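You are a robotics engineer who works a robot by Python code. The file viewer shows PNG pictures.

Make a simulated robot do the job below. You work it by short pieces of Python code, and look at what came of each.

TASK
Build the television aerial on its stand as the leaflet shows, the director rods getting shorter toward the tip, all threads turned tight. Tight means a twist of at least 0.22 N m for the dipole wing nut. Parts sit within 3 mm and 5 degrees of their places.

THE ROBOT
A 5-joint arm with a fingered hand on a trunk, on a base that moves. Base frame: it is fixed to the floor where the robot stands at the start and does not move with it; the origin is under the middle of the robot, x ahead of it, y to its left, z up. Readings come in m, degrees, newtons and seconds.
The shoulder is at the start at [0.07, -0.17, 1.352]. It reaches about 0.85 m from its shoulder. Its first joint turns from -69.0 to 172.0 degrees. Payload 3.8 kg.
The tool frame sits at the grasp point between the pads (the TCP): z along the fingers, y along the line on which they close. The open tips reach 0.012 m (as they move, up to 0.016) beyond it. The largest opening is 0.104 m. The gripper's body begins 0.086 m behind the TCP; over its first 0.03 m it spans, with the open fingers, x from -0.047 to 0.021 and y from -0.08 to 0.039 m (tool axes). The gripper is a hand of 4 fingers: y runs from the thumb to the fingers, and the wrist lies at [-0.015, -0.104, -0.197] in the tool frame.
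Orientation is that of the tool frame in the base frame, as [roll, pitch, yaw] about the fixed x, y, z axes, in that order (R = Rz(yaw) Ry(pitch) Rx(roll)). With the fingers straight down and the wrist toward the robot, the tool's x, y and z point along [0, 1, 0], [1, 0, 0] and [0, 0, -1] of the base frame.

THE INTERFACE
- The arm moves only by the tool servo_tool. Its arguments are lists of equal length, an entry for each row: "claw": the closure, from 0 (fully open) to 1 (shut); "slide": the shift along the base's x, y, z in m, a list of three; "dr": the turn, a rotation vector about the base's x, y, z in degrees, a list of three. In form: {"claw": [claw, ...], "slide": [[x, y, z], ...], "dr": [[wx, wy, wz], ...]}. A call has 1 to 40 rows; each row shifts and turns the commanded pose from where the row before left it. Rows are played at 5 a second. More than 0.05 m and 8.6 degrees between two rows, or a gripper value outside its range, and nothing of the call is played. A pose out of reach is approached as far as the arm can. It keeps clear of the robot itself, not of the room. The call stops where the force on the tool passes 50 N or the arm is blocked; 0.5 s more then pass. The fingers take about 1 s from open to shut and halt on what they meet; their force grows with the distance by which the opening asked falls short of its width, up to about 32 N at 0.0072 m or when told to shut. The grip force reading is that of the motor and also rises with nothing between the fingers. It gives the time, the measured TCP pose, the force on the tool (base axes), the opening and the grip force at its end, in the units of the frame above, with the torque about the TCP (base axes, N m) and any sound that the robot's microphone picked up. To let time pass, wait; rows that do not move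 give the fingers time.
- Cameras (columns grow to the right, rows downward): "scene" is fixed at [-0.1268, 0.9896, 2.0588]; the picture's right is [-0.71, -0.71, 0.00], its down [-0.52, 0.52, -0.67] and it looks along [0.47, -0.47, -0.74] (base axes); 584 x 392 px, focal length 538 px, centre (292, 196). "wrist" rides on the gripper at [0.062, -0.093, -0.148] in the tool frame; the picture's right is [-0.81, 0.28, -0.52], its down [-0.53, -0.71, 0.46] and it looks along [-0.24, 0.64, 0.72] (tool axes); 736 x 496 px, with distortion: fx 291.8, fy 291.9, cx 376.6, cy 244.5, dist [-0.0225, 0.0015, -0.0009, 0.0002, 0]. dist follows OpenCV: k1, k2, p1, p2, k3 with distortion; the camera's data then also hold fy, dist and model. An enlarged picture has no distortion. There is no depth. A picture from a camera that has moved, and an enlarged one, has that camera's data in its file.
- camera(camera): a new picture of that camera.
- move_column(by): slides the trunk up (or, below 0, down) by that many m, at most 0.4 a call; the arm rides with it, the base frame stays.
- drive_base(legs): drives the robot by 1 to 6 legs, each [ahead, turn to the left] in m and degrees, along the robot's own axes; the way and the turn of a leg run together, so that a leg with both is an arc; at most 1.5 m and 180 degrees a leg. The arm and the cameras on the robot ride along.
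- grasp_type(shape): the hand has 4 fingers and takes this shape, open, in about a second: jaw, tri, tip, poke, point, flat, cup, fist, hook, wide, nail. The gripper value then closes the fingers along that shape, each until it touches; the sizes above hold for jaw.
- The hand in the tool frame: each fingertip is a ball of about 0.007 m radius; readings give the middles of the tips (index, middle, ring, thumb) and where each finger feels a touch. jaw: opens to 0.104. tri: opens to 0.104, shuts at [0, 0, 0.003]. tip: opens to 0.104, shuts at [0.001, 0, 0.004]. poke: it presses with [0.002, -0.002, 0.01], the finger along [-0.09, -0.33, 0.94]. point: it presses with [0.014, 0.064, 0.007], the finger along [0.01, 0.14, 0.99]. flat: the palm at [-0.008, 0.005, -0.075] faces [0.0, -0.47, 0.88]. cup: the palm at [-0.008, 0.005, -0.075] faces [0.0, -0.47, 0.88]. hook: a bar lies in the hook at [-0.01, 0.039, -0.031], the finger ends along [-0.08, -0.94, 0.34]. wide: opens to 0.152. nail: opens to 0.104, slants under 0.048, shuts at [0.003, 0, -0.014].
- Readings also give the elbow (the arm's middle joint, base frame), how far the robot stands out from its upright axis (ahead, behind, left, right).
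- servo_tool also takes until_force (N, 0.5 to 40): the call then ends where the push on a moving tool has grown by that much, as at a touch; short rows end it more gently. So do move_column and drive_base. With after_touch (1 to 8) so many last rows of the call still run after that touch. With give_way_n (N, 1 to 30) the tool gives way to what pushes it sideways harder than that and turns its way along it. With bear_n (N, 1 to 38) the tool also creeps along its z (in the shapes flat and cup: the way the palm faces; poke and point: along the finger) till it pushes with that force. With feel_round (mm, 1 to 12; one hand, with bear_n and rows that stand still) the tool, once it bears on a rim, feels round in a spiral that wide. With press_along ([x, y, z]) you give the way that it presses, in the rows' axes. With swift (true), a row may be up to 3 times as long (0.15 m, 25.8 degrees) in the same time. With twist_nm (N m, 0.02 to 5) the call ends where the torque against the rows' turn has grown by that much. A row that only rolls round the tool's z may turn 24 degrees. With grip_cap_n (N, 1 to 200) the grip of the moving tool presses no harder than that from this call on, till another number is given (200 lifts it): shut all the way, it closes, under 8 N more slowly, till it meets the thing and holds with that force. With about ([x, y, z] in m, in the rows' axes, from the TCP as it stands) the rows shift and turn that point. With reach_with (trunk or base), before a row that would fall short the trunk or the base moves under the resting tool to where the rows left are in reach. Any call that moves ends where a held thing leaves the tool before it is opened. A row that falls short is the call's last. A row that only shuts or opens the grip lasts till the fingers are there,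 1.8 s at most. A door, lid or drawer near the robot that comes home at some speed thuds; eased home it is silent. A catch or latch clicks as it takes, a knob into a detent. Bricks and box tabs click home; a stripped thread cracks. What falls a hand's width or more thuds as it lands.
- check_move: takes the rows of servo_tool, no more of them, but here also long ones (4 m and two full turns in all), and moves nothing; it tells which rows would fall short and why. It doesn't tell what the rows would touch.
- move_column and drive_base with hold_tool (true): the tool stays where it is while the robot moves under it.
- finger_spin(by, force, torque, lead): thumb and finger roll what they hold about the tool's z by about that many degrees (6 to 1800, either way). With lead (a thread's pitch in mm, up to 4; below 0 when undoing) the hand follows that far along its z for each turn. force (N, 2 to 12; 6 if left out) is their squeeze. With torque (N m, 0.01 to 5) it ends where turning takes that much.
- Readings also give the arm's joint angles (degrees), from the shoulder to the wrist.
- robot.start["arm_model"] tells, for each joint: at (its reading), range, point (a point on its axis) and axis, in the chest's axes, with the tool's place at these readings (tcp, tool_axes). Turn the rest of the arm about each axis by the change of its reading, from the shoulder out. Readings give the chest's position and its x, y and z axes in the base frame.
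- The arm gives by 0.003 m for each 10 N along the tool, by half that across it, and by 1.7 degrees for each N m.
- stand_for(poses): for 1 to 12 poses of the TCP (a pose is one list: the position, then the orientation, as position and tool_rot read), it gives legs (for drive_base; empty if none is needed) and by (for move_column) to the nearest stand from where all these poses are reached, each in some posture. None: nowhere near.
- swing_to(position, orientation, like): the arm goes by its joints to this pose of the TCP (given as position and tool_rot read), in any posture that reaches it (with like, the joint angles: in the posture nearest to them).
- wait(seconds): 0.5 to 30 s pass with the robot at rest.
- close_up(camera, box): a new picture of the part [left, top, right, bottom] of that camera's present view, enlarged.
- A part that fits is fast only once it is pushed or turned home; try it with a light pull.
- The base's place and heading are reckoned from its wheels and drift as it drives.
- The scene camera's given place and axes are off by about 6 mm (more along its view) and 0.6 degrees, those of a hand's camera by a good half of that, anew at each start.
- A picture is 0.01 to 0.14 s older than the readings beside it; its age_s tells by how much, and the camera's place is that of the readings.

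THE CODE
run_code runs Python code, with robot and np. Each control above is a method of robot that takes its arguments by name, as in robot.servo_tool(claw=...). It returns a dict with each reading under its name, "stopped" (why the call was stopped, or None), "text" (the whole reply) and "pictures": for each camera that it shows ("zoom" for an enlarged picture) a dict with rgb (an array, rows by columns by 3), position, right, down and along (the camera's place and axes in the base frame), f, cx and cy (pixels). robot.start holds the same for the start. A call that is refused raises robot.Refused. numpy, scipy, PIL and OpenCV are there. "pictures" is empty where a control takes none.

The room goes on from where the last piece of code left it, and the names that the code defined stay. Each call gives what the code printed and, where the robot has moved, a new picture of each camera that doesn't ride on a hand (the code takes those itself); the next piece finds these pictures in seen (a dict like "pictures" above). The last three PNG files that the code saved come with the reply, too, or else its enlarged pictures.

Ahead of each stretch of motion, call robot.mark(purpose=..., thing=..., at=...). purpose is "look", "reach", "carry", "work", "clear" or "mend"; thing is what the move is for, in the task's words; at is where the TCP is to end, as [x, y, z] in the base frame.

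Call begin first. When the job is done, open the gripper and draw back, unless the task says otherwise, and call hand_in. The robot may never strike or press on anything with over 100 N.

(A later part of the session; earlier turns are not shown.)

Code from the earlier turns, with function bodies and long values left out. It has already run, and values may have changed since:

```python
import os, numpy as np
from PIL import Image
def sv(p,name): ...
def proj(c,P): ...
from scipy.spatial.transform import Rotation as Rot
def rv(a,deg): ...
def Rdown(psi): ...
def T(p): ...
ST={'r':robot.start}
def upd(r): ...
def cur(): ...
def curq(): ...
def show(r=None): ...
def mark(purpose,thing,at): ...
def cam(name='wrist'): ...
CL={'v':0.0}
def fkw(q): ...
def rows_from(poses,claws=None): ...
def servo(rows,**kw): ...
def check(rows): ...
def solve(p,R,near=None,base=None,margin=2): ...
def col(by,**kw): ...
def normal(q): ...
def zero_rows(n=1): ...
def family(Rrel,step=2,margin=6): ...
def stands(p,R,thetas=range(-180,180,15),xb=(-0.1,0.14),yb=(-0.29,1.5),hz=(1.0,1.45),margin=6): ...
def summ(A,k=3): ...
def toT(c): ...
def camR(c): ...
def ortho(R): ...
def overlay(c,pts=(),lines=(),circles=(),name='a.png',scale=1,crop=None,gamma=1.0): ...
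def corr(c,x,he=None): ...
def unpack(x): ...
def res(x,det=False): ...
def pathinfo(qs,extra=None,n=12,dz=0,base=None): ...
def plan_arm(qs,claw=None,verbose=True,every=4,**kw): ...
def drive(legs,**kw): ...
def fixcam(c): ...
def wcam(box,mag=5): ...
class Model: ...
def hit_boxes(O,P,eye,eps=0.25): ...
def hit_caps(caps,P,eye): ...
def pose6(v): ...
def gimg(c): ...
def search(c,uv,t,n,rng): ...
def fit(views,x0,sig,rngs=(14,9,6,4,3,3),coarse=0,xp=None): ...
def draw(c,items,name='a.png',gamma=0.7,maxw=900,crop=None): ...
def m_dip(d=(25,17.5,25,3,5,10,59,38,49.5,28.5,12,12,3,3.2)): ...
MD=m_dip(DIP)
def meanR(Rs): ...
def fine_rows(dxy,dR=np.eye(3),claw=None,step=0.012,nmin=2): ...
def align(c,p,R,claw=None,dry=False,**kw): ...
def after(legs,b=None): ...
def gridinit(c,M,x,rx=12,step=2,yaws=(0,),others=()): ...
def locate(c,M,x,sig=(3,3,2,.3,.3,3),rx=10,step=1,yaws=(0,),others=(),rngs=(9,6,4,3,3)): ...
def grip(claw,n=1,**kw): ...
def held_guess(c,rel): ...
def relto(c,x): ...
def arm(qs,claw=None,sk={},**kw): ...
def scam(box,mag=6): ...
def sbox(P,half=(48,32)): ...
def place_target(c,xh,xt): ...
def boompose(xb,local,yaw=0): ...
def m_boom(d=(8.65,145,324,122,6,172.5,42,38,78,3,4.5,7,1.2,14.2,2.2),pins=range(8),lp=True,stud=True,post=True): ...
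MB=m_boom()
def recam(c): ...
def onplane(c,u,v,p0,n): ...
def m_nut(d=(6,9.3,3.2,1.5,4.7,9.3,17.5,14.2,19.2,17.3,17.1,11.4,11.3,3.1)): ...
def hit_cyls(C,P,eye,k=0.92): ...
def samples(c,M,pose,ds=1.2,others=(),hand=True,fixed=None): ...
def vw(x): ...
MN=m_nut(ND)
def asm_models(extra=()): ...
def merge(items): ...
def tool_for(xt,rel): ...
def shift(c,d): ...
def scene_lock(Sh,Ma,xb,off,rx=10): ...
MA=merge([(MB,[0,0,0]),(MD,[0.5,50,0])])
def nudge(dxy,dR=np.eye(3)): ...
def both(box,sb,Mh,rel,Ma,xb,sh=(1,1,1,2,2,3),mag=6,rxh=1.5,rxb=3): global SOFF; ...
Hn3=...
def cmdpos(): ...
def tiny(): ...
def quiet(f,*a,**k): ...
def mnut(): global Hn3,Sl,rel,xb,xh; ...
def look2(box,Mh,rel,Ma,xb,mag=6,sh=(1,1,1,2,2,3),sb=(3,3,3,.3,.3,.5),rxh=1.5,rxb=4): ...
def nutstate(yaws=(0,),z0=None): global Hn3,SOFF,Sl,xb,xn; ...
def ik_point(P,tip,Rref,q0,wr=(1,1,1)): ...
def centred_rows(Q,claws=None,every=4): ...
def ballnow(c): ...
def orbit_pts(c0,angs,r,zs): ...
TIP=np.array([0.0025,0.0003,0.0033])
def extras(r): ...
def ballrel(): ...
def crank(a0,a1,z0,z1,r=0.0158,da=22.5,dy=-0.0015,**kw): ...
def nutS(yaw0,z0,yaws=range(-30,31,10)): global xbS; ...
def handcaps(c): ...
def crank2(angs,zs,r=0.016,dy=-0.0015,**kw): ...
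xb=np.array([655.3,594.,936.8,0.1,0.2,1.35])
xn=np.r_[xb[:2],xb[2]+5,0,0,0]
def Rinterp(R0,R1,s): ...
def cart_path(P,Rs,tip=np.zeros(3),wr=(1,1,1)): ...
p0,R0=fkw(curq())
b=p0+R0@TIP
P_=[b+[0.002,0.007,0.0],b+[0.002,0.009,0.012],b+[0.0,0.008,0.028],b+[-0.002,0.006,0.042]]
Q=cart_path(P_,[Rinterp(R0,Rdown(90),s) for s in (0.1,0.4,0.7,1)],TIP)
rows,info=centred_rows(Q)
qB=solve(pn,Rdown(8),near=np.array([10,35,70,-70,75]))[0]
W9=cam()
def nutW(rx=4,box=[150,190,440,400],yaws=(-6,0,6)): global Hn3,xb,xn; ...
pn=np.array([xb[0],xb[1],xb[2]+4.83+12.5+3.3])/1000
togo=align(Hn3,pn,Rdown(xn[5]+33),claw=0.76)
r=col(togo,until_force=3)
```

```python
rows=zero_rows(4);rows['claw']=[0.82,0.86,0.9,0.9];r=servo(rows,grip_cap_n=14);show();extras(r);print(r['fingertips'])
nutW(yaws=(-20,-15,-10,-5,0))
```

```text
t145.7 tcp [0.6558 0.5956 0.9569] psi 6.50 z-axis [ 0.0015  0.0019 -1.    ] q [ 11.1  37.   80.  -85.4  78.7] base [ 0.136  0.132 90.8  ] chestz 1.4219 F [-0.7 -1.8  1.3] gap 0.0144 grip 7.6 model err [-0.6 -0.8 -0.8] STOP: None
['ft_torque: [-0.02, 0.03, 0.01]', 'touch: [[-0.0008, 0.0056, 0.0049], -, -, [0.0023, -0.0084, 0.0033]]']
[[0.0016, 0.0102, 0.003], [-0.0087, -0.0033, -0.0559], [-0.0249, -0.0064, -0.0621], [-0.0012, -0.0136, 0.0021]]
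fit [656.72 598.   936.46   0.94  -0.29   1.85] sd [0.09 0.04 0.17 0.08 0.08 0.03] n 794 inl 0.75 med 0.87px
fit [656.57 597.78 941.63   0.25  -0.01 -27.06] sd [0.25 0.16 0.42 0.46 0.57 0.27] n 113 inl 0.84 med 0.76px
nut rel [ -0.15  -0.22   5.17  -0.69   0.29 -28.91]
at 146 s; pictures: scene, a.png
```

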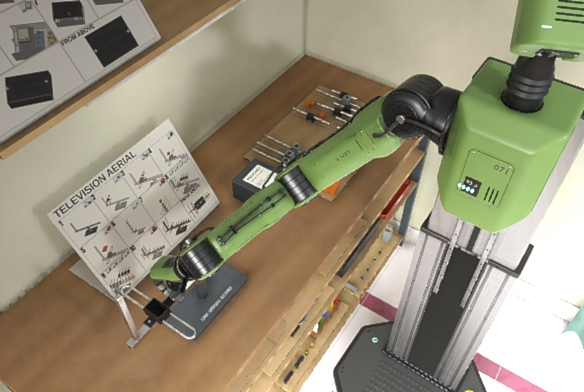

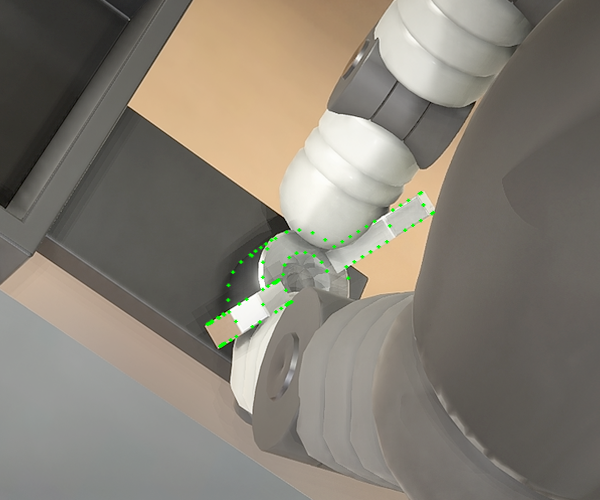

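```python
PV=np.array([0,0,0.003])
def twist_rows(deg,step=2.5,claw=None,shift=(0,0,0),hold=0):
    p0,R0=fkw(curq());b=p0+R0@PV;n=int(np.ceil(abs(deg)/step));psi0=np.degrees(np.arctan2(R0[1,1],R0[0,1]))
    Q=cart_path([b+np.array(shift)*(k+1)/n for k in range(n)],[Rdown(psi0+deg*(k+1)/n) for k in range(n)],PV,wr=(1,1,6))
    R1=fkw(Q[-1])[1];print('end z-axis',R1[:,2],'psi',np.degrees(np.arctan2(R1[1,1],R1[0,1])),Q[-1].round(0))
    rows=rows_from([fkw(q) for q in Q],None if claw is None else [claw]*n)
    for k in range(hold):
        for key,v in (('claw',rows['claw'][-1]),('slide',[0.,0.,0.]),('dr',[0.,0.,0.])): rows[key].append(v)
    print(check(rows));return rows
rows=twist_rows(-20,claw=0.87,shift=(-0.0005,0.001,0.001),hold=2)
r=servo(rows,twist_nm=0.26,grip_cap_n=20);show();extras(r);print(r['fingertips'])
nutW(yaws=(-20,-15,-10,-5,0))
```

```text
end z-axis [-0.0625  0.0344 -0.9975] psi -13.503757819769499 [ 18.  35.  72. -94.  92.]
every row is in reach
t148.2 tcp [0.6559 0.5978 0.957 ] psi -13.41 z-axis [-0.0609  0.0379 -0.9974] q [ 18.3  35.1  72.1 -94.   92.1] base [ 0.136  0.132 90.8  ] chestz 1.4219 F [ 0.1 -1.8 -0.1] gap 0.0113 grip 0.6 model err [-0.4 -1.3 -0.5] STOP: None
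['ft_torque: [0.0, -0.03, 0.07]', 'touch: [[-0.0028, 0.0088, 0.004], -, -, [0.0008, -0.0118, 0.0014]]']
[[0.001, 0.0105, 0.0039], [-0.0087, -0.0048, -0.0529], [-0.0251, -0.0063, -0.0598], [-0.005, -0.0133, 0.002]]
fit [657.67 598.15 937.18   0.12  -0.02   1.31] sd [0.06 0.03 0.14 0.08 0.08 0.03] n 817 inl 0.79 med 0.46px
fit [657.64 598.22 941.67  -0.15   0.17 -33.01] sd [0.21 0.21 0.46 0.53 0.53 0.29] n 100 inl 0.85 med 0.56px
nut rel [ -0.03   0.07   4.48  -0.26   0.2  -34.32]
at 148 s; pictures: scene, a.png
```

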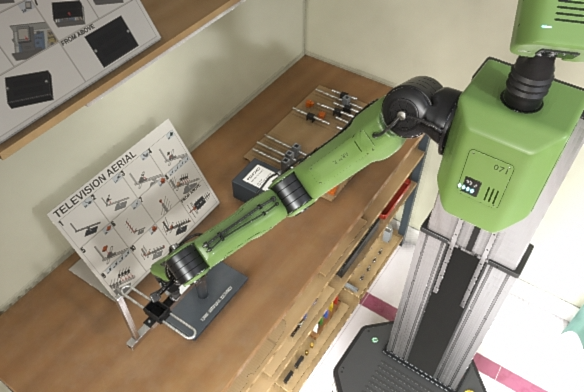

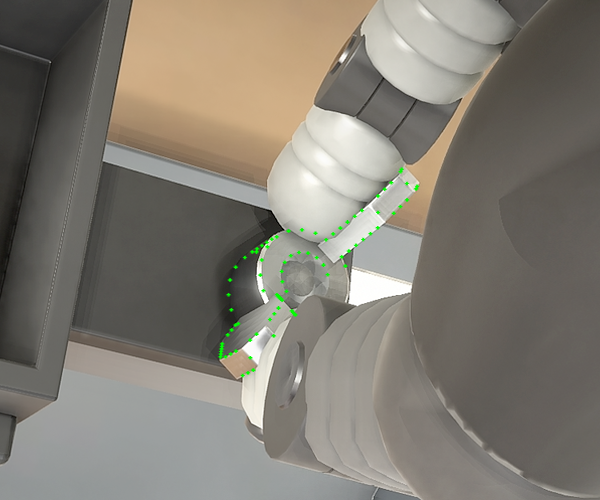

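```python
rows=twist_rows(26,step=7,claw=0.76,shift=(0,0,0.022));r=servo(rows);show();extras(r)
if cur()[0][2]<0.975: col(0.98-cur()[0][2])
r=upd(robot.grasp_type(shape='tri'));CL['v']=0.0
nutW(yaws=(-6,-3,0,3,6));show()
```

```text
end z-axis [ 0.0476 -0.0122 -0.9988] psi 12.601464198990218 [  9.  39.  85. -86.  74.]
every row is in reach
t149.4 tcp [0.6551 0.5974 0.978 ] psi 12.34 z-axis [ 0.0463 -0.0077 -0.9989] q [  9.4  38.8  85.4 -86.1  74.5] base [ 0.136  0.132 90.8  ] chestz 1.4219 F [ 0.1 -1.  -0.2] gap 0.0268 grip 0.1 model err [ 0.3 -0.3  0.9] STOP: None
['ft_torque: [0.01, -0.03, -0.02]']
fit [656.48 598.93 935.55   0.63  -0.24   1.69] sd [0.1  0.04 0.17 0.08 0.09 0.03] n 942 inl 0.77 med 0.87px
fit [656.33 598.8  940.46  -0.19  -0.05 -32.52] sd [0.25 0.14 0.41 0.41 0.49 0.23] n 149 inl 0.91 med 0.37px
nut rel [ -0.15  -0.13   4.91  -0.82   0.19 -34.21]
t150.3 tcp [0.6554 0.5976 0.9777] psi 12.05 z-axis [ 0.0467 -0.0097 -0.9989] q [  9.5  38.8  85.3 -86.2  74.4] base [ 0.136  0.132 90.8  ] chestz 1.4218 F [ 0.6 -0.9 -0.7] gap 0.0987 grip 0.0 model err [0.8 0.1 1.1] STOP: None
at 150 s; pictures: scene, a.png
```

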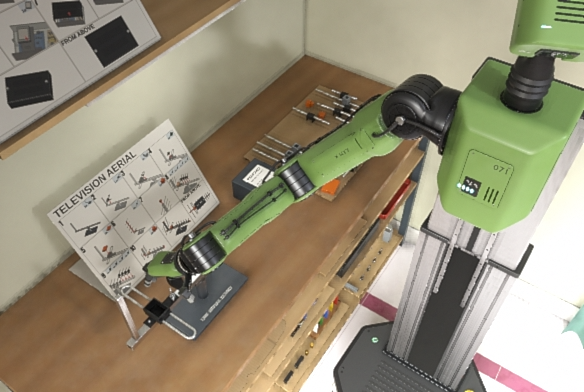

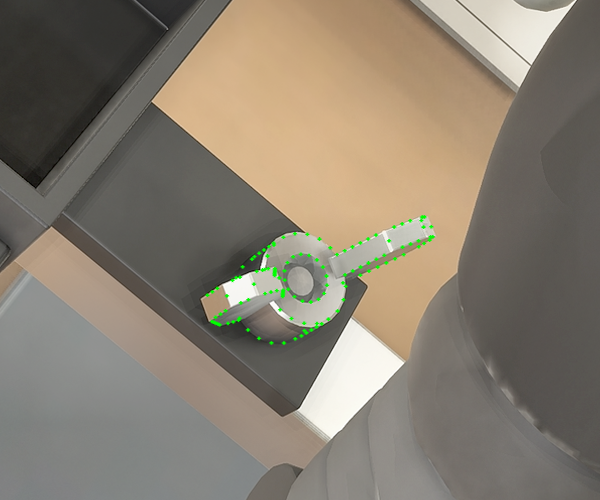

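```python
psi=xn[5]+50;Rt=Rdown(psi);pn=np.array([xb[0],xb[1],xb[2]+4.83+13.5+3.2])/1000+Rt[:,0]*0.0045
rows,dz=align(Hn3,pn,Rt,claw=0.75,dry=True,nmin=5);togo=pn[2]-Hn3['tool'][0][2]-dz;print(togo)
if togo>-0.018: col(0.018+togo);togo=-0.018
r=servo(rows);r=col(togo,until_force=3);show();extras(r);print(r['fingertips'])
nutW();print('tool rel',(Hn3['tool'][0]*1000-xb[:3]).round(1),'want',(pn*1000-xb[:3]).round(1))
```

```text
align d [ -2.2   4.1 -20.7] rot [0.42 2.69 5.32] dz -65.4 q [  9.  35.  74. -72.  71.] rows 7 every row is in reach
0.0446697277318332
t155.0 tcp [0.6543 0.6019 0.957 ] psi 17.50 z-axis [-0.0017 -0.0005 -1.    ] q [  9.4  35.1  73.9 -71.5  70.7] base [ 0.136  0.132 90.8  ] chestz 1.4679 F [ 0.4  0.2 -1.1] gap 0.0249 grip 0.0 model err [-2.2  0.5  1. ] STOP: None
['ft_torque: [-0.03, 0.0, -0.02]']
[[0.0091, 0.0206, 0.0039], [-0.0087, 0.02, 0.0034], [-0.0248, -0.0073, -0.0556], [-0.0005, -0.0214, 0.0025]]
fit [657.68 598.3  936.5    0.7   -0.4    1.7 ] sd [0.1  0.04 0.18 0.09 0.08 0.03] n 781 inl 0.78 med 0.70px
fit [657.57 598.22 941.41  -0.03   0.13 -32.23] sd [0.27 0.15 0.47 0.76 0.63 0.75] n 62 inl 0.79 med 0.59px
nut rel [ -0.12  -0.08   4.91  -0.74   0.52 -33.93]
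tool rel [-0.9  4.2 21.3] want [-2.6  4.9 20.6]
at 155 s; pictures: scene, a.png
```

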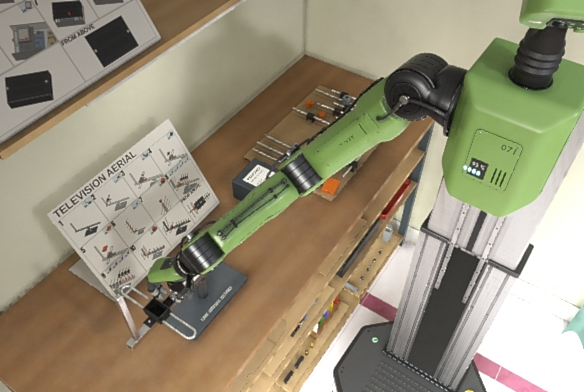

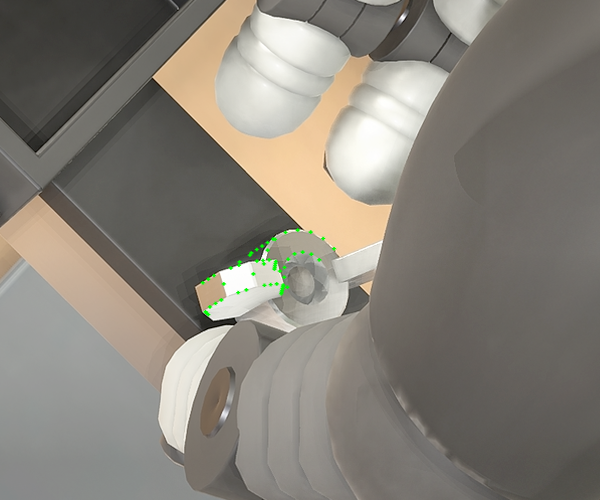

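```python
def squeeze(N,n=3):
    r=grip(1.0,n=n,grip_cap_n=N);r2=upd(robot.wait(seconds=0.5))
    print('N',N,'grip',r['gripper_force'],r2['gripper_force'],'gap',r2['finger_gap'],'tq',r['ft_torque'],r2['ft_torque'],'F',r2['contact_force'],'\n tips',r2['fingertips'],'\n touch',r2.get('touch'),[l for l in (r['text']+r2['text']).split('\n') if 'sound' in l or 'hear' in l])
squeeze(12)
nutW(yaws=(-20,-15,-10,-5,0))
```

```text
N 12 grip 11.6 12.3 gap 0.0055 tq [0.01, -0.06, 0.09] [-0.01, -0.05, 0.07] F [-0.2, -1.1, 0.7] 
 tips [[0.0063, -0.0011, 0.0021], [-0.0081, 0.0104, 0.0047], [-0.0246, -0.005, -0.0654], [-0.001, -0.0117, 0.0014]] 
 touch [[0.0039, -0.0052, 0.0021], [-0.0083, 0.0059, 0.0052], None, [0.0019, -0.0077, 0.0022]] []
fit [656.83 599.29 936.93   0.69  -0.42   1.66] sd [0.11 0.05 0.19 0.09 0.08 0.03] n 754 inl 0.77 med 0.71px
fit [656.69 599.2  941.63  -0.08   0.12 -34.18] sd [0.28 0.28 0.64 0.86 0.83 1.34] n 25 inl 0.84 med 0.62px
nut rel [ -0.14  -0.1    4.7   -0.77   0.54 -35.84]
at 157 s; pictures: scene, a.png
```

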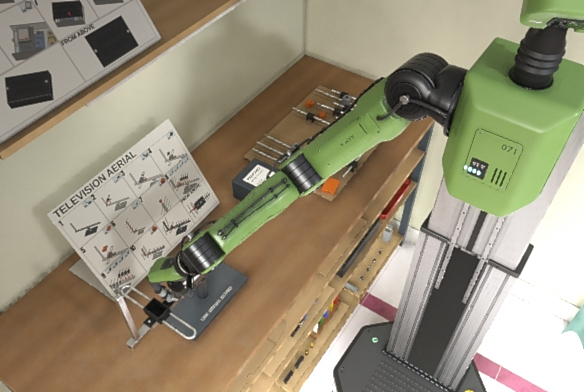

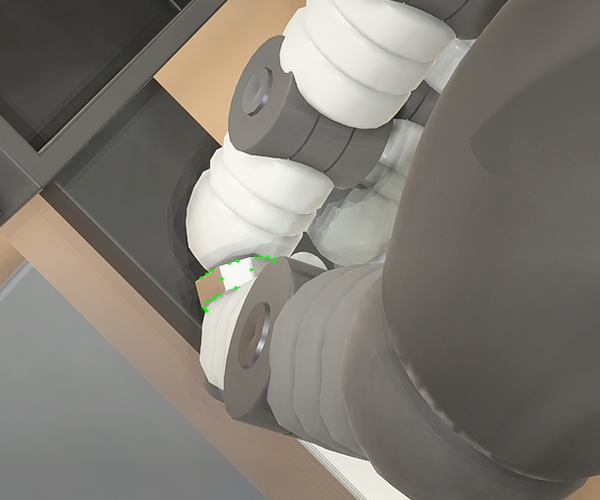

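```python
squeeze(30)
nutW(yaws=(-20,-15,-10,-5,0))
```

```text
N 30 grip 30.7 30.0 gap 0.0019 tq [-0.01, -0.13, 0.03] [0.0, -0.15, 0.01] F [-0.6, 0.0, 0.2] 
 tips [[0.0073, -0.0019, 0.0023], [-0.0093, 0.0082, 0.0036], [-0.0247, -0.0039, -0.065], [0.0, -0.0093, 0.0022]] 
 touch [[0.0065, -0.0035, 0.0025], [-0.0072, 0.0048, 0.0077], None, [0.0023, -0.0057, 0.0017]] []
fit [655.26 598.83 936.     0.77  -0.23   1.73] sd [0.11 0.05 0.19 0.09 0.08 0.03] n 765 inl 0.76 med 0.70px
fit [655.15 598.7  940.67   0.09   0.18 -49.16] sd [0.28 0.28 0.64 0.92 0.8  1.49] n 20 inl 0.75 med 0.37px
nut rel [ -0.11  -0.13   4.67  -0.68   0.41 -50.88]
at 159 s; pictures: scene, a.png
```

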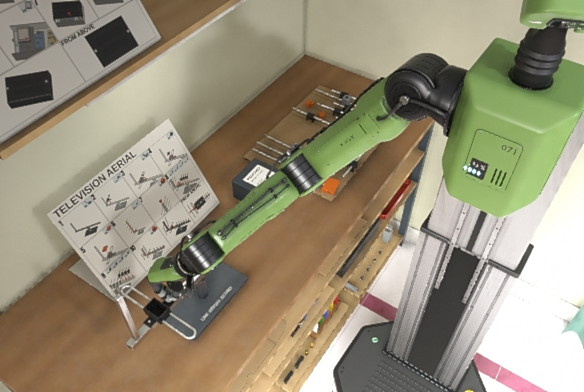

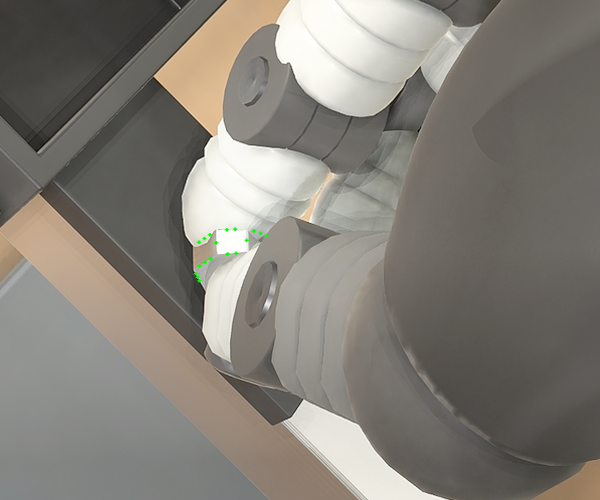

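```python
PV=np.array([-0.0043,0,0.003])
rows=twist_rows(-26,step=2.5,claw=1.0,hold=2)
r=servo(rows,twist_nm=0.27,grip_cap_n=32);show();extras(r);print(r['fingertips'])
nutW(yaws=(-25,-20,-15,-10,-5,0))
```

```text
end z-axis [-0.0906  0.0418 -0.995 ] psi -8.15148024961351 [ 18.  33.  65. -83.  89.]
every row is in reach
t160.8 tcp [0.6599 0.6012 0.9601] psi 2.68 z-axis [-0.0569  0.0236 -0.9981] q [ 14.3  34.3  68.9 -78.5  81.2] base [ 0.136  0.132 90.8  ] chestz 1.4680 F [3.1 1.2 0.6] gap 0.0 grip 31.9 model err [-0.4 -0.1 -0.2] STOP: stopped in row 8: the held thing left the tool; the commanded pose is now the measured one
['ft_torque: [-0.01, -0.01, 0.0]']
[[0.0068, -0.0054, 0.0004], [-0.0084, 0.006, 0.0042], [-0.0247, -0.0039, -0.065], [-0.001, 0.0024, -0.0016]]
fit [655.99 599.36 935.9    0.39  -0.16   1.54] sd [0.07 0.04 0.17 0.09 0.08 0.03] n 811 inl 0.81 med 0.72px
fit [655.91 599.28 940.69  -0.2    0.   -48.32] sd [0.26 0.25 0.62 0.66 0.69 1.15] n 35 inl 0.97 med 0.33px
nut rel [ -0.09  -0.08   4.79  -0.59   0.16 -49.86]
at 161 s; pictures: scene, a.png
```

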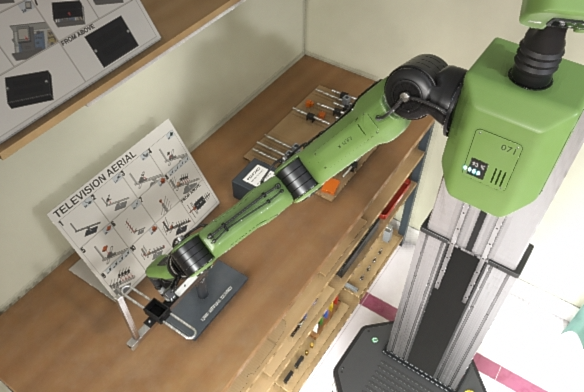

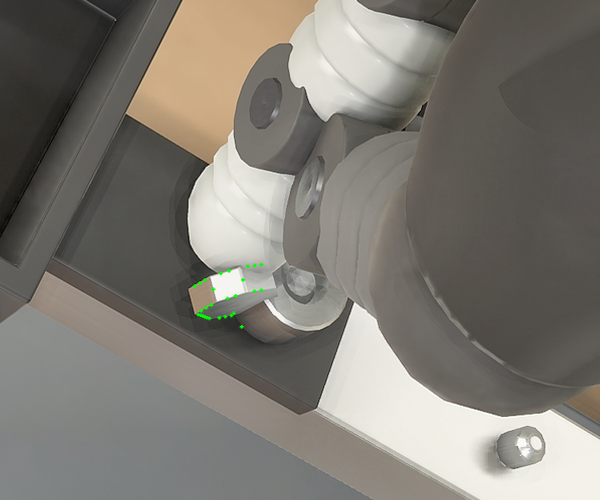

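```python
grip(0.72,n=2,grip_cap_n=12);PV=np.array([0,0,0.003])
rows=twist_rows(24,step=7,claw=0.72,shift=(0,0,0.008));r=servo(rows,until_force=6) if False else None
r=col(0.018);show()
r=upd(robot.grasp_type(shape='jaw'));CL['v']=0.0
nutW(yaws=(-6,-3,0,3,6))
xd_=locate(Hn3,MD,boompose(xb,[0.5,50,0]),sig=(2,2,2,2,2,2),rx=0);xb_=locate(Hn3,MB,xb,sig=(2,2,2,2,2,2),rx=0,others=[(MD,pose6(xd_)),(MN,pose6(xn))])
print('dipole vs boom',(xd_-boompose(xb_,[0,50,0])-np.r_[0,0,0,xb_[3],xb_[4],0]).round(2))
psi=xn[5]+82;Rt=Rdown(psi);pn=np.array([xb[0],xb[1],xb[2]+20.3])/1000+Rt[:,0]*0.0136
print(solve(pn,Rt,curq()))
```

```text
end z-axis [ 0.0669 -0.004  -0.9978] psi 26.77554771860089 [  7.  37.  77. -68.  64.]
every row is in reach
t163.9 tcp [0.657  0.6015 0.9771] psi 2.87 z-axis [-0.0535  0.0218 -0.9983] q [ 14.1  34.4  69.7 -79.   81.2] base [ 0.136  0.132 90.9  ] chestz 1.4826 F [0.5 0.5 0.2] gap 0.0551 grip 0.1 model err [-1.8  0.3  0.9] STOP: None
fit [655.07 599.29 936.35   0.1   -0.11   1.95] sd [0.07 0.03 0.17 0.08 0.09 0.03] n 898 inl 0.73 med 0.97px
fit [655.01 599.36 941.03  -0.49   0.03 -45.81] sd [0.21 0.17 0.5  0.43 0.54 0.28] n 134 inl 0.90 med 0.44px
nut rel [ -0.06   0.07   4.69  -0.59   0.14 -47.76]
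fit [654.06 649.1  935.9   -0.11   0.25   1.91] sd [0.1  0.05 0.2  0.13 0.13 0.03] n 682 inl 0.73 med 0.53px
fit [655.36 599.4  934.94   0.54  -0.63   2.07] sd [0.3  0.28 0.85 0.23 0.25 0.08] n 208 inl 0.85 med 0.36px
dipole vs boom [ 0.51 -0.27  0.49 -0.65  0.89 -0.16]
[(np.float64(1.5612764998621562), array([ 12.6816,  29.8007,  50.8892, -41.3247,  53.614 ]), array([ 0.1636, -0.3381, -0.2808]))]
at 166 s; pictures: scene, a.png
```

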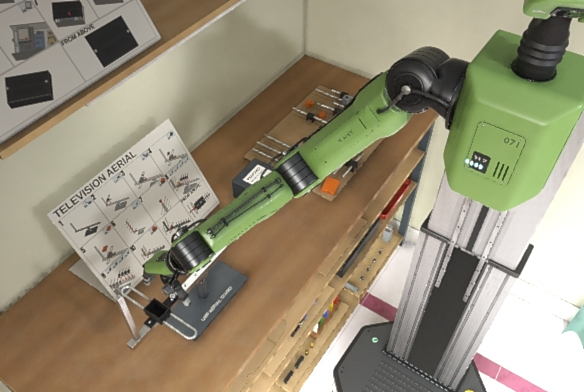

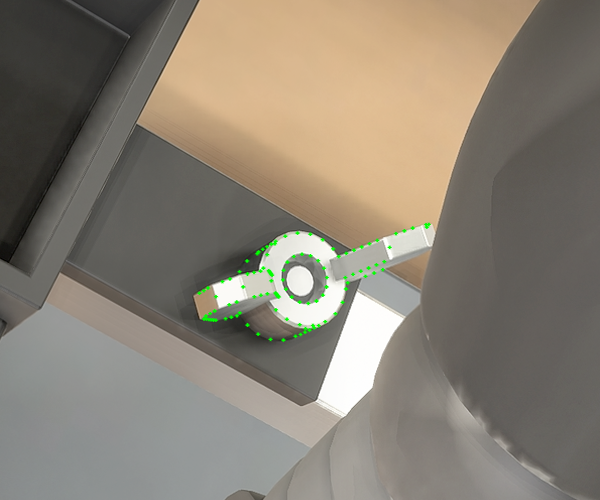

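```python
for d in (-0.05,-0.07,-0.09,-0.11):
    b=after([[d,0]])
    for ps in (36,20):
        Rt=Rdown(ps);s=solve(np.array([xb[0],xb[1],xb[2]+20.3])/1000+Rt[:,0]*0.0136,Rt,curq(),base=b)
        if s: n=normal(s[0][1])[0];print(d,ps,round(s[0][0],3),s[0][1].round(0),n.round(2))
```

```text
-0.05 36 1.52 [ 21.  29.  49. -47.  50.] [ 0.6  -0.56  0.57  0.91 10.59  4.78]
-0.05 20 1.394 [ 21.  35.  74. -79.  62.] [ 0.53 -0.75  0.4   2.51  8.42  3.4 ]
-0.07 36 1.499 [ 24.  29.  49. -49.  48.] [ 0.57 -0.62  0.54  1.39 10.14  4.82]
-0.07 20 1.348 [ 26.  35.  75. -85.  59.] [ 0.49 -0.82  0.3   3.08  7.81  3.58]
-0.09 36 1.473 [ 27.  29.  49. -53.  47.] [ 0.52 -0.69  0.5   1.87  9.65  4.85]
-0.09 20 1.26 [ 35.  37.  78. -95.  54.] [ 0.44 -0.9   0.09  3.93  6.67  3.78]
-0.11 36 1.443 [ 31.  30.  50. -56.  45.] [ 0.48 -0.75  0.44  2.37  9.12  4.86]
at 166 s; pictures: none, as the robot has not moved
```

```python
drive([[-0.103,0]]);s=solve(pn,Rdown(psi),curq());print(s)
pathinfo([curq(),s[0][1]],n=5)
ok=arm([s[0][1]],claw=0.8,vmax=0.025);show();print(ST['r']['fingertips'])
nutW(rx=6,box=[170,190,440,420])
psi=xn[5]+82;Rt=Rdown(psi);pn=np.array([xb[0],xb[1],xb[2]+20.3])/1000+Rt[:,0]*0.0136
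rows,dz=align(Hn3,pn,Rt,dry=True)
```

```text
[(np.float64(1.4541928912643993), array([ 30.2616,  29.5389,  48.5754, -54.3133,  45.0506]), array([ 0.2444, -0.3367, -0.2401])), (np.float64(1.0113132127531566), array([  67.625 ,   38.0251,   75.3775, -112.5942,   22.9851]), array([ 0.3286, -0.3784, -0.0742]))]
q[ 14.  34.  70. -79.  81.] tcp [0.658 0.498 0.977] tilt 3 psi 3 handmin 0.964
q[ 18.  33.  64. -73.  72.] tcp [0.656 0.526 0.976] tilt 4 psi 11 handmin 0.963
q[ 22.  32.  59. -67.  63.] tcp [0.654 0.555 0.977] tilt 3 psi 20 handmin 0.964
q[ 26.  31.  54. -60.  54.] tcp [0.651 0.583 0.98 ] tilt 2 psi 28 handmin 0.968
q[ 30.  30.  49. -54.  45.] tcp [0.647 0.61  0.985] tilt nan psi 36 handmin 0.974
rows 6 centre [(-0.2, 10.9), (0.0, 11.8), (0.0, 11.8)] short 0
t172.8 tcp [0.6481 0.6081 0.9859] psi 36.30 z-axis [-0.001   0.0014 -1.    ] q [ 30.2  29.5  48.7 -54.3  45.1] base [ 0.14   0.026 90.6  ] chestz 1.4827 F [-0.3  0.1 -0.2] gap 0.0246 grip 5.4 model err [-0.5 -0.5 -0.8] STOP: None
[[0.0063, 0.0182, 0.0037], [-0.0107, 0.0188, 0.0039], [-0.0276, 0.0191, 0.0009], [0.0, -0.0196, 0.0032]]
fit [654.36 601.87 936.69   0.44  -0.21   1.94] sd [0.13 0.07 0.23 0.08 0.09 0.04] n 885 inl 0.78 med 0.64px
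fit [654.22 601.87 941.29  -0.24  -0.09 -47.12] sd [0.27 0.26 0.67 0.86 0.76 1.69] n 29 inl 0.93 med 0.44px
nut rel [ -0.14  -0.     4.6   -0.68   0.12 -49.06]
align d [ -2.6   2.6 -28.1] rot [-0.14 -0.05 -1.25] dz 22.5 q [ 30.  30.  54. -60.  46.] rows 2 every row is in reach
at 173 s; pictures: scene, a.png
```

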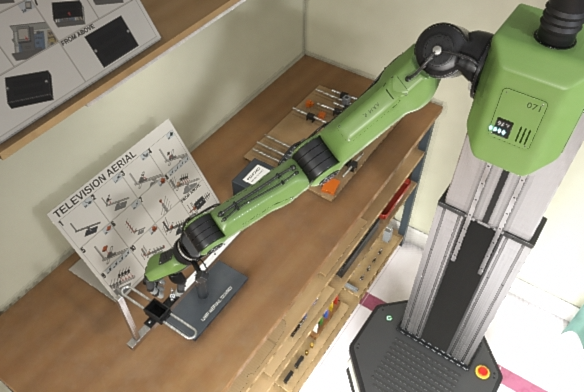

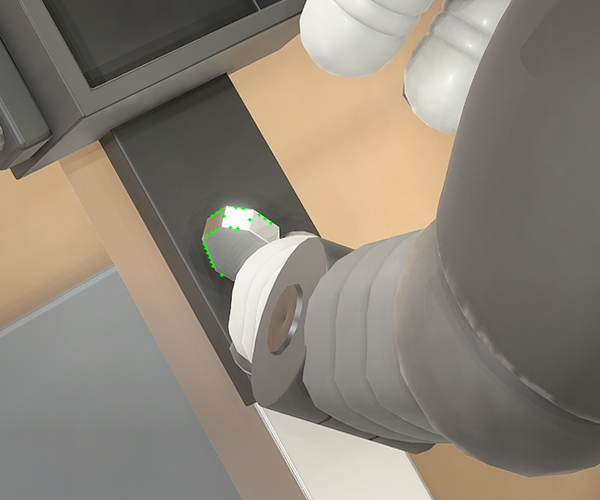

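```python
Rt=Rdown(36.2);pn=np.array([xb[0],xb[1],xb[2]+20.3])/1000+Rt[:,0]*0.0136
togo=align(Hn3,pn,Rt,claw=0.86);col(togo+0.02);r=col(-0.02,until_force=4);show();extras(r);print(r['fingertips'])
nutW(box=[170,190,440,420]);p,R=Hn3['tool'];print('stud in tool',(R.T@(xb[:3]/1000-p)*1000).round(1))
```

```text
align d [ -2.9   2.4 -28.1] rot [-0.14 -0.05  0.07] dz 8.0 q [ 30.  30.  51. -56.  45.] rows 2 every row is in reach
t176.4 tcp [0.6461 0.6083 0.962 ] psi 35.90 z-axis [ 0.0028  0.002  -1.    ] q [ 29.8  29.7  51.2 -56.6  45.4] base [ 0.14   0.026 90.5  ] chestz 1.4514 F [-0.2 -2.8  1. ] gap 0.015 grip 0.1 model err [-1.3  0.6  1.1] STOP: the force on the tool changed by as much as was asked; the commanded pose is now the measured one
['ft_torque: [0.03, 0.0, -0.01]', 'touch: [[0.0126, 0.0208, -0.0013], -, -, -]']
[[0.0064, 0.0128, 0.0026], [-0.011, 0.0155, 0.0046], [-0.0269, 0.0148, -0.0001], [0.0, -0.0149, 0.0024]]
fit [653.49 601.18 936.61   0.56  -0.3    2.05] sd [0.15 0.08 0.22 0.08 0.09 0.04] n 690 inl 0.74 med 0.78px
fit [653.4  601.1  941.38   0.02   0.05 -47.06] sd [0.28 0.27 0.67 0.94 0.81 1.79] n 20 inl 1.00 med 0.63px
nut rel [ -0.09  -0.08   4.77  -0.54   0.35 -49.11]
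stud in tool [-11.6   0.4  26.3]
at 176 s; pictures: scene, a.png
```

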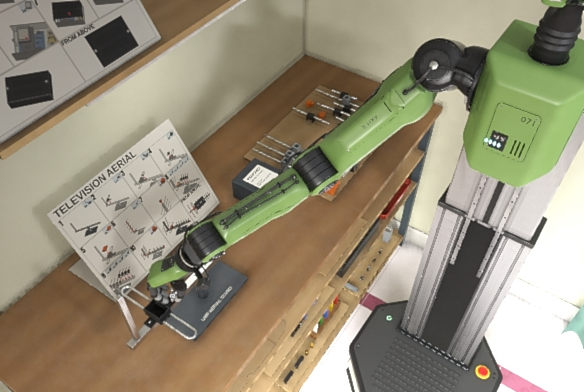

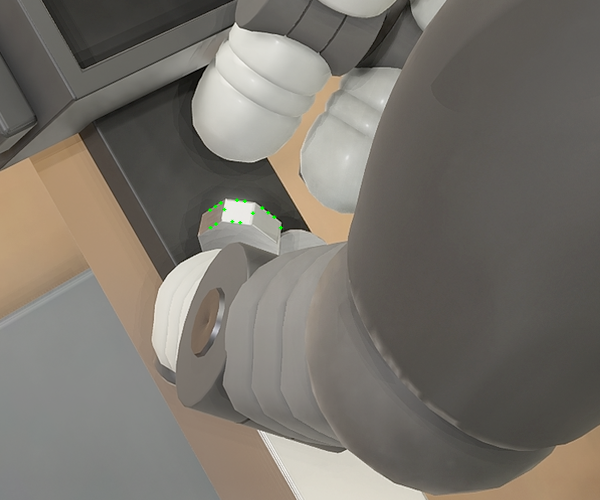

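```python
p,R=Hn3['tool'];d=R[:,0]*0.0015-R[:,1]*0.0028
p0,R0=fkw(curq())
Q=cart_path([p0+d*0.7+[0,0,-0.001],p0+d+[0,0,-0.003],p0+d+[0,0,-0.006]],[R0]*3,wr=(1,1,5))
rows=rows_from([fkw(q) for q in Q],[0.87,0.88,0.88]);print(check(rows))
r=servo(rows,until_force=9);show();extras(r);print(r['fingertips'])
nutW(box=[170,190,440,420]);p,R=Hn3['tool'];print('stud in tool',(R.T@(xb[:3]/1000-p)*1000).round(1))
```

```text
every row is in reach
t177.7 tcp [0.6422 0.6082 0.9583] psi 36.10 z-axis [-0.0006  0.0038 -1.    ] q [ 29.7  29.4  50.9 -56.   45.6] base [ 0.14   0.026 90.6  ] chestz 1.4507 F [-2.2 -5.   5.8] gap 0.013 grip 0.2 model err [-1.1  0.5  1.7] STOP: None
['ft_torque: [0.13, -0.03, -0.01]', 'touch: [[0.0118, 0.0228, -0.0046], [-0.0126, 0.0103, 0.0086], -, -]']
[[0.0055, 0.0116, 0.0029], [-0.0106, 0.0141, 0.0039], [-0.0273, 0.014, -0.0007], [0.0, -0.0149, 0.0024]]
fit [653.56 601.04 935.8    0.46  -0.32   2.01] sd [0.16 0.09 0.24 0.08 0.09 0.05] n 651 inl 0.73 med 0.80px
fit [653.45 601.   940.66  -0.16  -0.06 -46.69] sd [0.28 0.27 0.64 0.9  0.8  1.63] n 30 inl 0.87 med 0.73px
nut rel [ -0.11  -0.04   4.86  -0.62   0.26 -48.71]
stud in tool [-13.7   4.   23.2]
at 178 s; pictures: scene, a.png
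```

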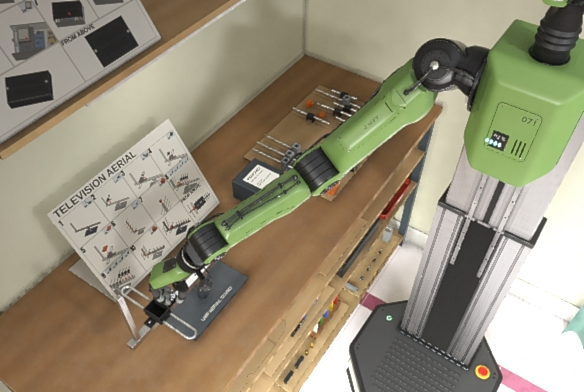

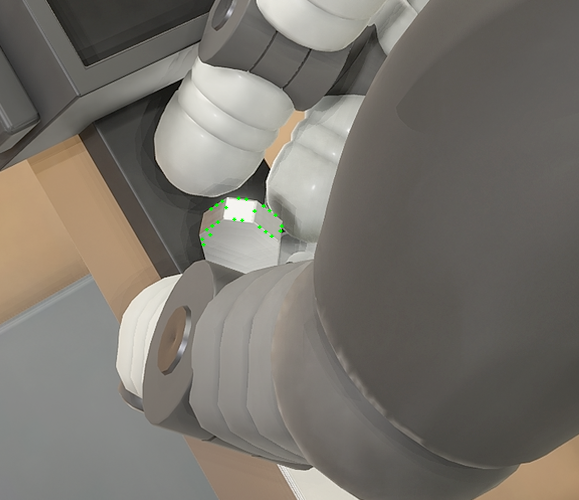

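```python
PV=np.array([-0.0137,0.004,0.002]);p0,R0=fkw(curq());b=p0+R0@PV;d=R0[:,1]*0.0015
Q=cart_path([b+d*s1+[0,0,z] for s1,z in ((0.2,0),(0.5,-0.0005),(0.8,-0.0015),(1,-0.0035))],[rv([1,0,0],a)@R0 for a in (3,6,9,9)],PV,wr=(3,1,5))
print(fkw(Q[-1])[1][:,2])
rows=rows_from([fkw(q) for q in Q],[0.89,0.9,0.9,0.9]);print(check(rows))
r=servo(rows,until_force=8);show();extras(r);print(r['fingertips'])
nutW(box=[170,190,440,420]);p,R=Hn3['tool']
def tips_in_nut():
    p,R=Hn3['tool'];Pn,Rn=pose6(xn);print('tips in nut frame',((p+np.array(ST['r']['fingertips'])@R.T-Pn)@Rn*1000).round(1).tolist())
tips_in_nut()
```

```text
[ 0.0149  0.1635 -0.9864]
every row is in reach
t178.9 tcp [0.6429 0.6094 0.9567] psi 35.55 z-axis [ 0.0139  0.1606 -0.9869] q [ 22.6  30.6  57.6 -48.7  53.4] base [ 0.14   0.026 90.6  ] chestz 1.4509 F [ 0.6 -0.8  1.6] gap 0.0108 grip 0.1 model err [-1.4 -0.2 -0.4] STOP: None
['ft_torque: [0.06, -0.03, -0.04]', 'touch: [[0.0119, 0.0207, -0.0042], [-0.0147, 0.0082, 0.0041], -, -]']
[[0.0064, 0.0114, 0.0042], [-0.0115, 0.0133, 0.0038], [-0.0279, 0.0127, -0.0001], [0.0, -0.0132, 0.0039]]
fit [654.13 602.13 936.21   0.6   -0.38   2.01] sd [0.18 0.13 0.27 0.09 0.08 0.05] n 674 inl 0.68 med 0.97px
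fit [654.02 602.09 941.16  -0.1   -0.09 -46.64] sd [0.28 0.27 0.65 0.95 0.79 1.95] n 23 inl 1.00 med 0.69px
nut rel [ -0.11  -0.04   4.95  -0.7    0.28 -48.66]
tips in nut frame [[-18.6, 11.9, 12.9], [-0.7, 11.5, 11.3], [15.8, 8.4, 13.0], [-15.6, -13.2, 9.8]]
at 179 s; pictures: scene, a.png
```

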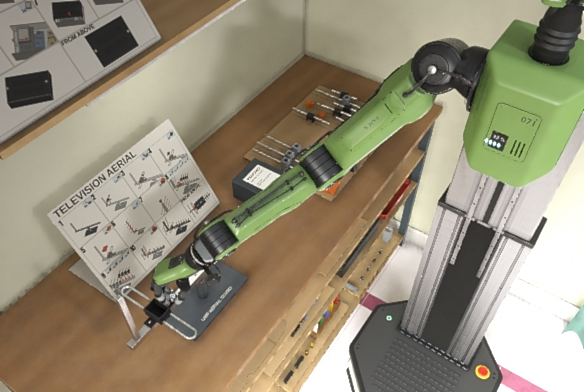

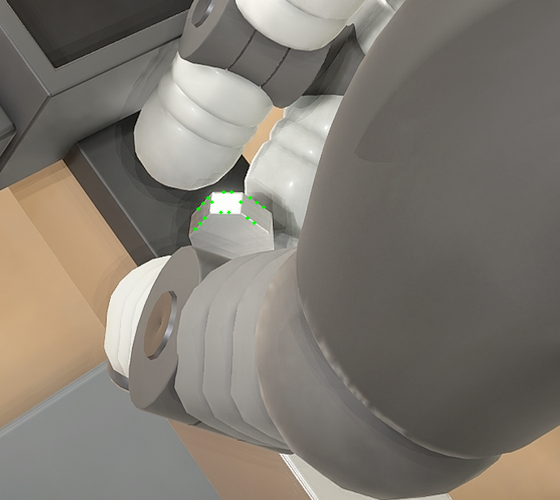

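```python
squeeze(15)
nutW(box=[170,190,440,420],yaws=(-20,-15,-10,-5,0));tips_in_nut()
```

```text
N 15 grip 14.9 14.8 gap 0.0024 tq [-0.02, -0.07, 0.11] [0.03, -0.05, 0.1] F [-2.7, 2.2, 0.3] 
 tips [[0.0048, -0.0037, 0.0005], [-0.0109, 0.0108, 0.0036], [-0.0271, 0.0103, 0.0], [-0.0019, -0.0057, 0.0022]] 
 touch [None, [-0.014, 0.0067, 0.0059], [-0.0283, 0.005, 0.0], [0.0004, -0.0022, 0.0021]] []
fit [654.27 601.52 936.66   0.58  -0.39   2.05] sd [0.18 0.13 0.26 0.09 0.09 0.05] n 685 inl 0.67 med 0.93px
code41:14: RuntimeWarning: Mean of empty slice.
  s=np.linalg.norm(c['gx'][:,u[:,1],u[:,0]]*n[:,0]+c['gy'][:,u[:,1],u[:,0]]*n[:,1],axis=0);s=np.minimum(s,0.06).mean()
numpy/_core/_methods.py:144: RuntimeWarning: invalid value encountered in scalar divide
  ret = ret.dtype.type(ret / rcount)
Traceback (most recent call last):
  File "code41", line 19, in locate
    x,sd,info=fit(lambda x:[(c,M,pose6(x),others)],x,sig,rngs=rngs);print('fit',x.round(2),'sd',sd.round(2),info);return x
              ~~~^^^^^^^^^^^^^^^^^^^^^^^^^^^^^^^^^^^^^^^^^^^^^^^^^^
  File "code35", line 100, in fit
    for c,M,pose,oth in views(x):
                        ~~~~~^^^
  File "code41", line 19, in <lambda>
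    x,sd,info=fit(lambda x:[(c,M,pose6(x),others)],x,sig,rngs=rngs);print('fit',x.round(2),'sd',sd.round(2),info);return x
                                 ~~~~~^^^
  File "code35", line 61, in pose6
    return np.array(v[:3])/1000,Rot.from_euler('xyz',v[3:6],degrees=True).as_matrix()
                    ~^^^^
IndexError: too many indices for array: array is 0-dimensional, but 1 were indexed
at 181 s; pictures: scene, 1244_zoom.png, 1245_zoom.png, 1246_zoom.png
```

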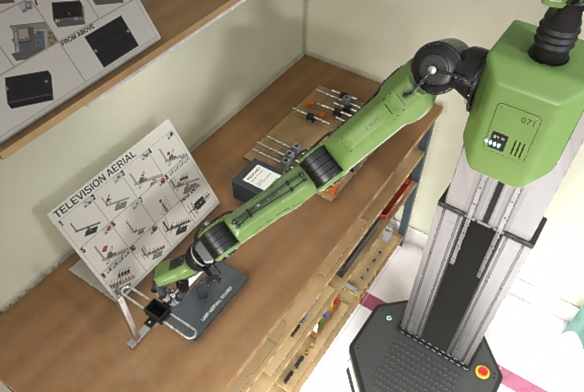

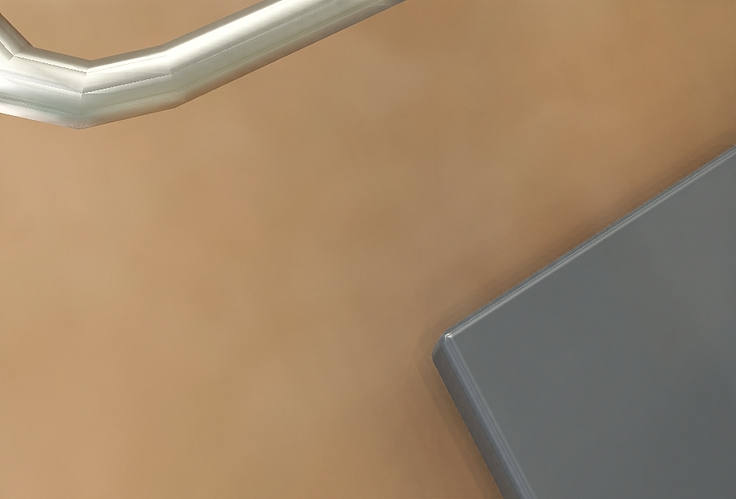

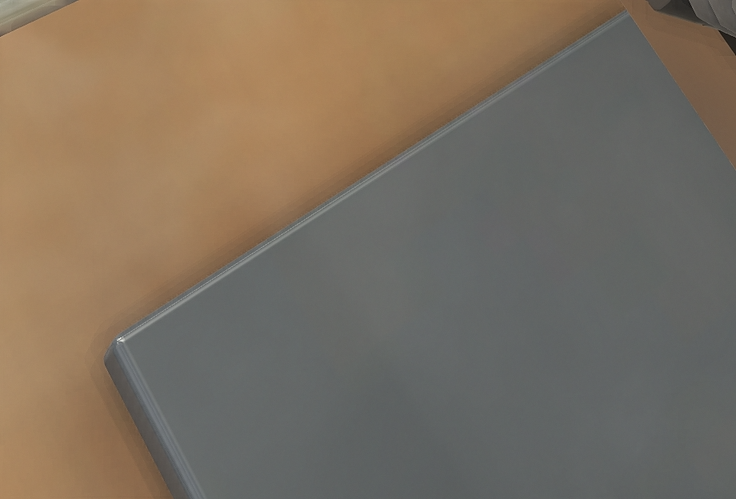

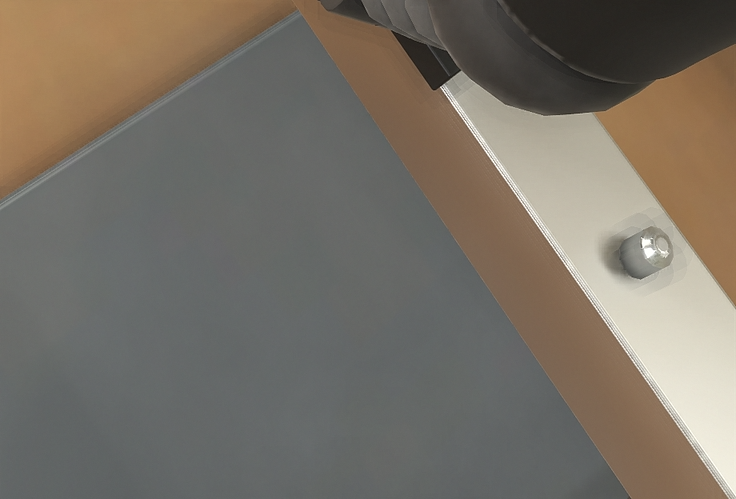

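```python
squeeze(28)
Hx=wcam([330,250,420,340],6);Image.fromarray((255*(Hx['rgb']/255.)**0.8).astype(np.uint8)).save('a.png')
```

```text
N 28 grip 28.0 27.8 gap 0.0 tq [0.03, -0.04, 0.21] [0.03, -0.02, 0.17] F [-4.3, 2.4, 0.4] 
 tips [[0.0058, -0.0045, 0.0006], [-0.0089, 0.0088, 0.0029], [-0.028, 0.0091, -0.0001], [-0.0014, -0.0033, 0.0013]] 
 touch [None, [-0.0121, 0.0054, 0.0029], [-0.0255, 0.0046, -0.0002], [0.0001, -0.0003, 0.0004]] []
at 182 s; pictures: scene, a.png
```

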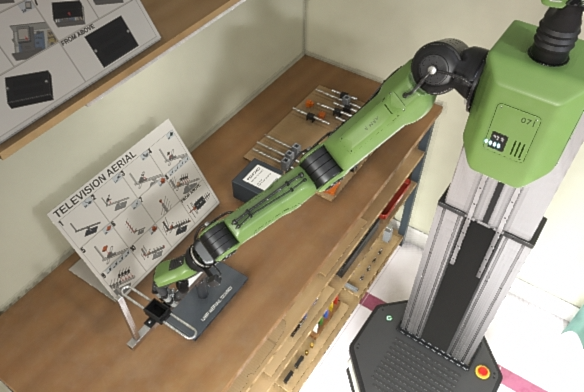

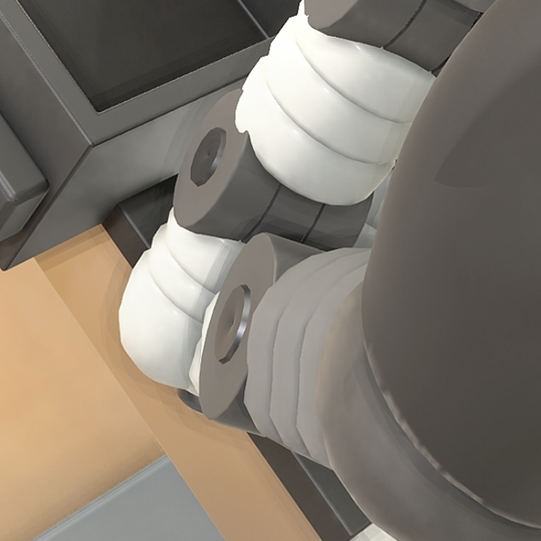

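```python
PV=np.array([-0.0137,0.003,0.002])
def twist2(deg,step=2.0,hold=3,shift=(0,0,0)):
    p0,R0=fkw(curq());b=p0+R0@PV;n=int(np.ceil(abs(deg)/step))
    Q=cart_path([b+np.array(shift)*(k+1)/n for k in range(n)],[rv([0,0,1],deg*(k+1)/n)@R0 for k in range(n)],PV,wr=(1,1,6))
    R1=fkw(Q[-1])[1];print('end z-axis',R1[:,2],'psi',np.degrees(np.arctan2(R1[1,1],R1[0,1])),Q[-1].round(0))
    rows=rows_from([fkw(q) for q in Q]+[fkw(Q[-1])]*hold,[1.0]*(n+hold));print(check(rows));return rows
def torque(n=1):
    for _ in range(n):
        r=upd(robot.wait(seconds=0.5));p,R=cur();tq=T(r['ft_torque']);F=T(r['contact_force']);ts=tq+np.cross(-R@PV,F)
        print('tq z about TCP %.2f about stud %.3f'%(tq[2],ts[2]),'F',F.round(1),'grip',r['gripper_force'],'touch',r.get('touch'))
rows=twist2(-9,shift=(-0.001,0.001,0))
r=servo(rows,twist_nm=0.12,grip_cap_n=32);show();extras(r);print(r['fingertips']);torque()
Hx=wcam([330,250,420,340],6);Image.fromarray((255*(Hx['rgb']/255.)**0.8).astype(np.uint8)).save('a.png')
```

```text
end z-axis [-0.0531  0.1657 -0.9847] psi 26.99336399829177 [ 26.  30.  54. -53.  60.]
every row is in reach
t184.4 tcp [0.644  0.6133 0.9541] psi 27.58 z-axis [-0.0495  0.1643 -0.9852] q [ 26.3  29.9  53.3 -52.1  59.4] base [ 0.14   0.026 90.5  ] chestz 1.4514 F [-1.5 -0.3  0.9] gap 0.0 grip 31.6 model err [-0.1  0.4  1. ] STOP: stopped in row 7: the torque grew by the amount asked; the commanded pose is now the measured one
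['ft_torque: [-0.03, -0.12, 0.19]', 'touch: [-, [-0.0142, 0.0058, 0.0032], [-0.0254, 0.0055, 0.0031], [-0.0003, -0.0001, 0.0016]]']
[[0.0052, -0.0051, 0.0013], [-0.0113, 0.0082, 0.0028], [-0.0289, 0.0061, -0.0007], [-0.0014, -0.0033, 0.0013]]
tq z about TCP 0.21 about stud 0.213 F [-0.6  0.4 -0.2] grip 31.5 touch [None, [-0.0147, 0.0056, 0.0026], [-0.0249, 0.0061, 0.0027], [-0.0001, 0.0004, 0.0014]]
at 185 s; pictures: scene, a.png
```

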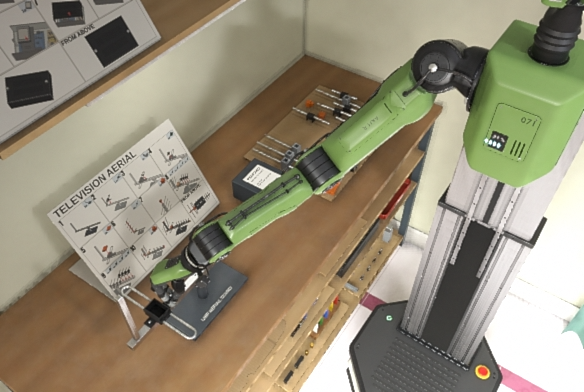

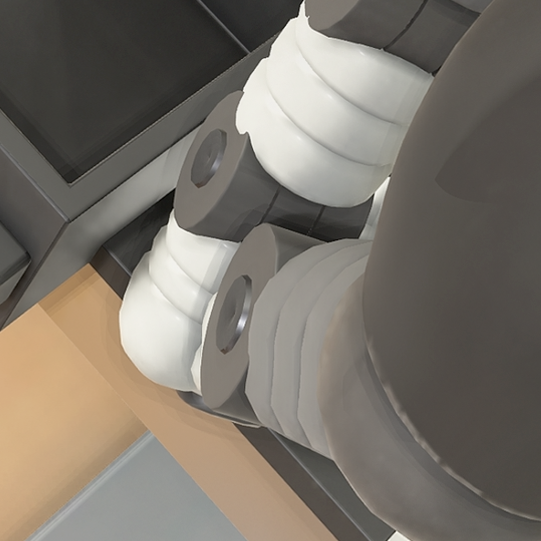

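```python
p,R=cur();PV=np.array([-0.0128,0.003,0.002])
rows=twist2(-4,step=1.0,shift=R[:,1]*0.004*np.array([1,1,0]),hold=2)
r=servo(rows,until_force=8,grip_cap_n=200);show();extras(r);print(r['fingertips']);PV=np.array([-0.0128,-0.001,0.002]);torque(2)
Hx=wcam([330,250,420,340],6);Image.fromarray((255*(Hx['rgb']/255.)**0.8).astype(np.uint8)).save('a.png')
```

```text
end z-axis [-0.0739  0.1711 -0.9825] psi 23.574487120529554 [ 28.  30.  50. -53.  62.]
every row is in reach
t186.3 tcp [0.6465 0.6147 0.9546] psi 23.42 z-axis [-0.074   0.1666 -0.9833] q [ 28.3  29.9  50.7 -53.6  62.5] base [ 0.14   0.026 90.6  ] chestz 1.4513 F [-5.2 -1.1 -0.7] gap 0.0 grip 32.8 model err [-0.1 -0.5  1.1] STOP: None
['ft_torque: [-0.02, -0.08, 0.13]', 'touch: [-, [-0.0143, 0.0042, 0.0031], [-0.025, 0.004, 0.0018], [0.0001, 0.0001, 0.0008]]']
[[0.0052, -0.0051, 0.0013], [-0.0105, 0.007, 0.0027], [-0.027, 0.0056, -0.0011], [-0.0006, -0.0032, 0.0012]]
tq z about TCP 0.14 about stud 0.204 F [-5.2 -0.8 -1.6] grip 31.9 touch [None, [-0.014, 0.0039, 0.0025], [-0.0245, 0.0038, 0.0015], [-0.0004, 0.0001, 0.0014]]
tq z about TCP 0.13 about stud 0.196 F [-5.1 -1.7 -0.2] grip 32.0 touch [None, [-0.0136, 0.0036, 0.0032], [-0.0241, 0.0044, 0.0019], [-0.0009, -0.0005, 0.0007]]
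at 187 s; pictures: scene, a.png
```

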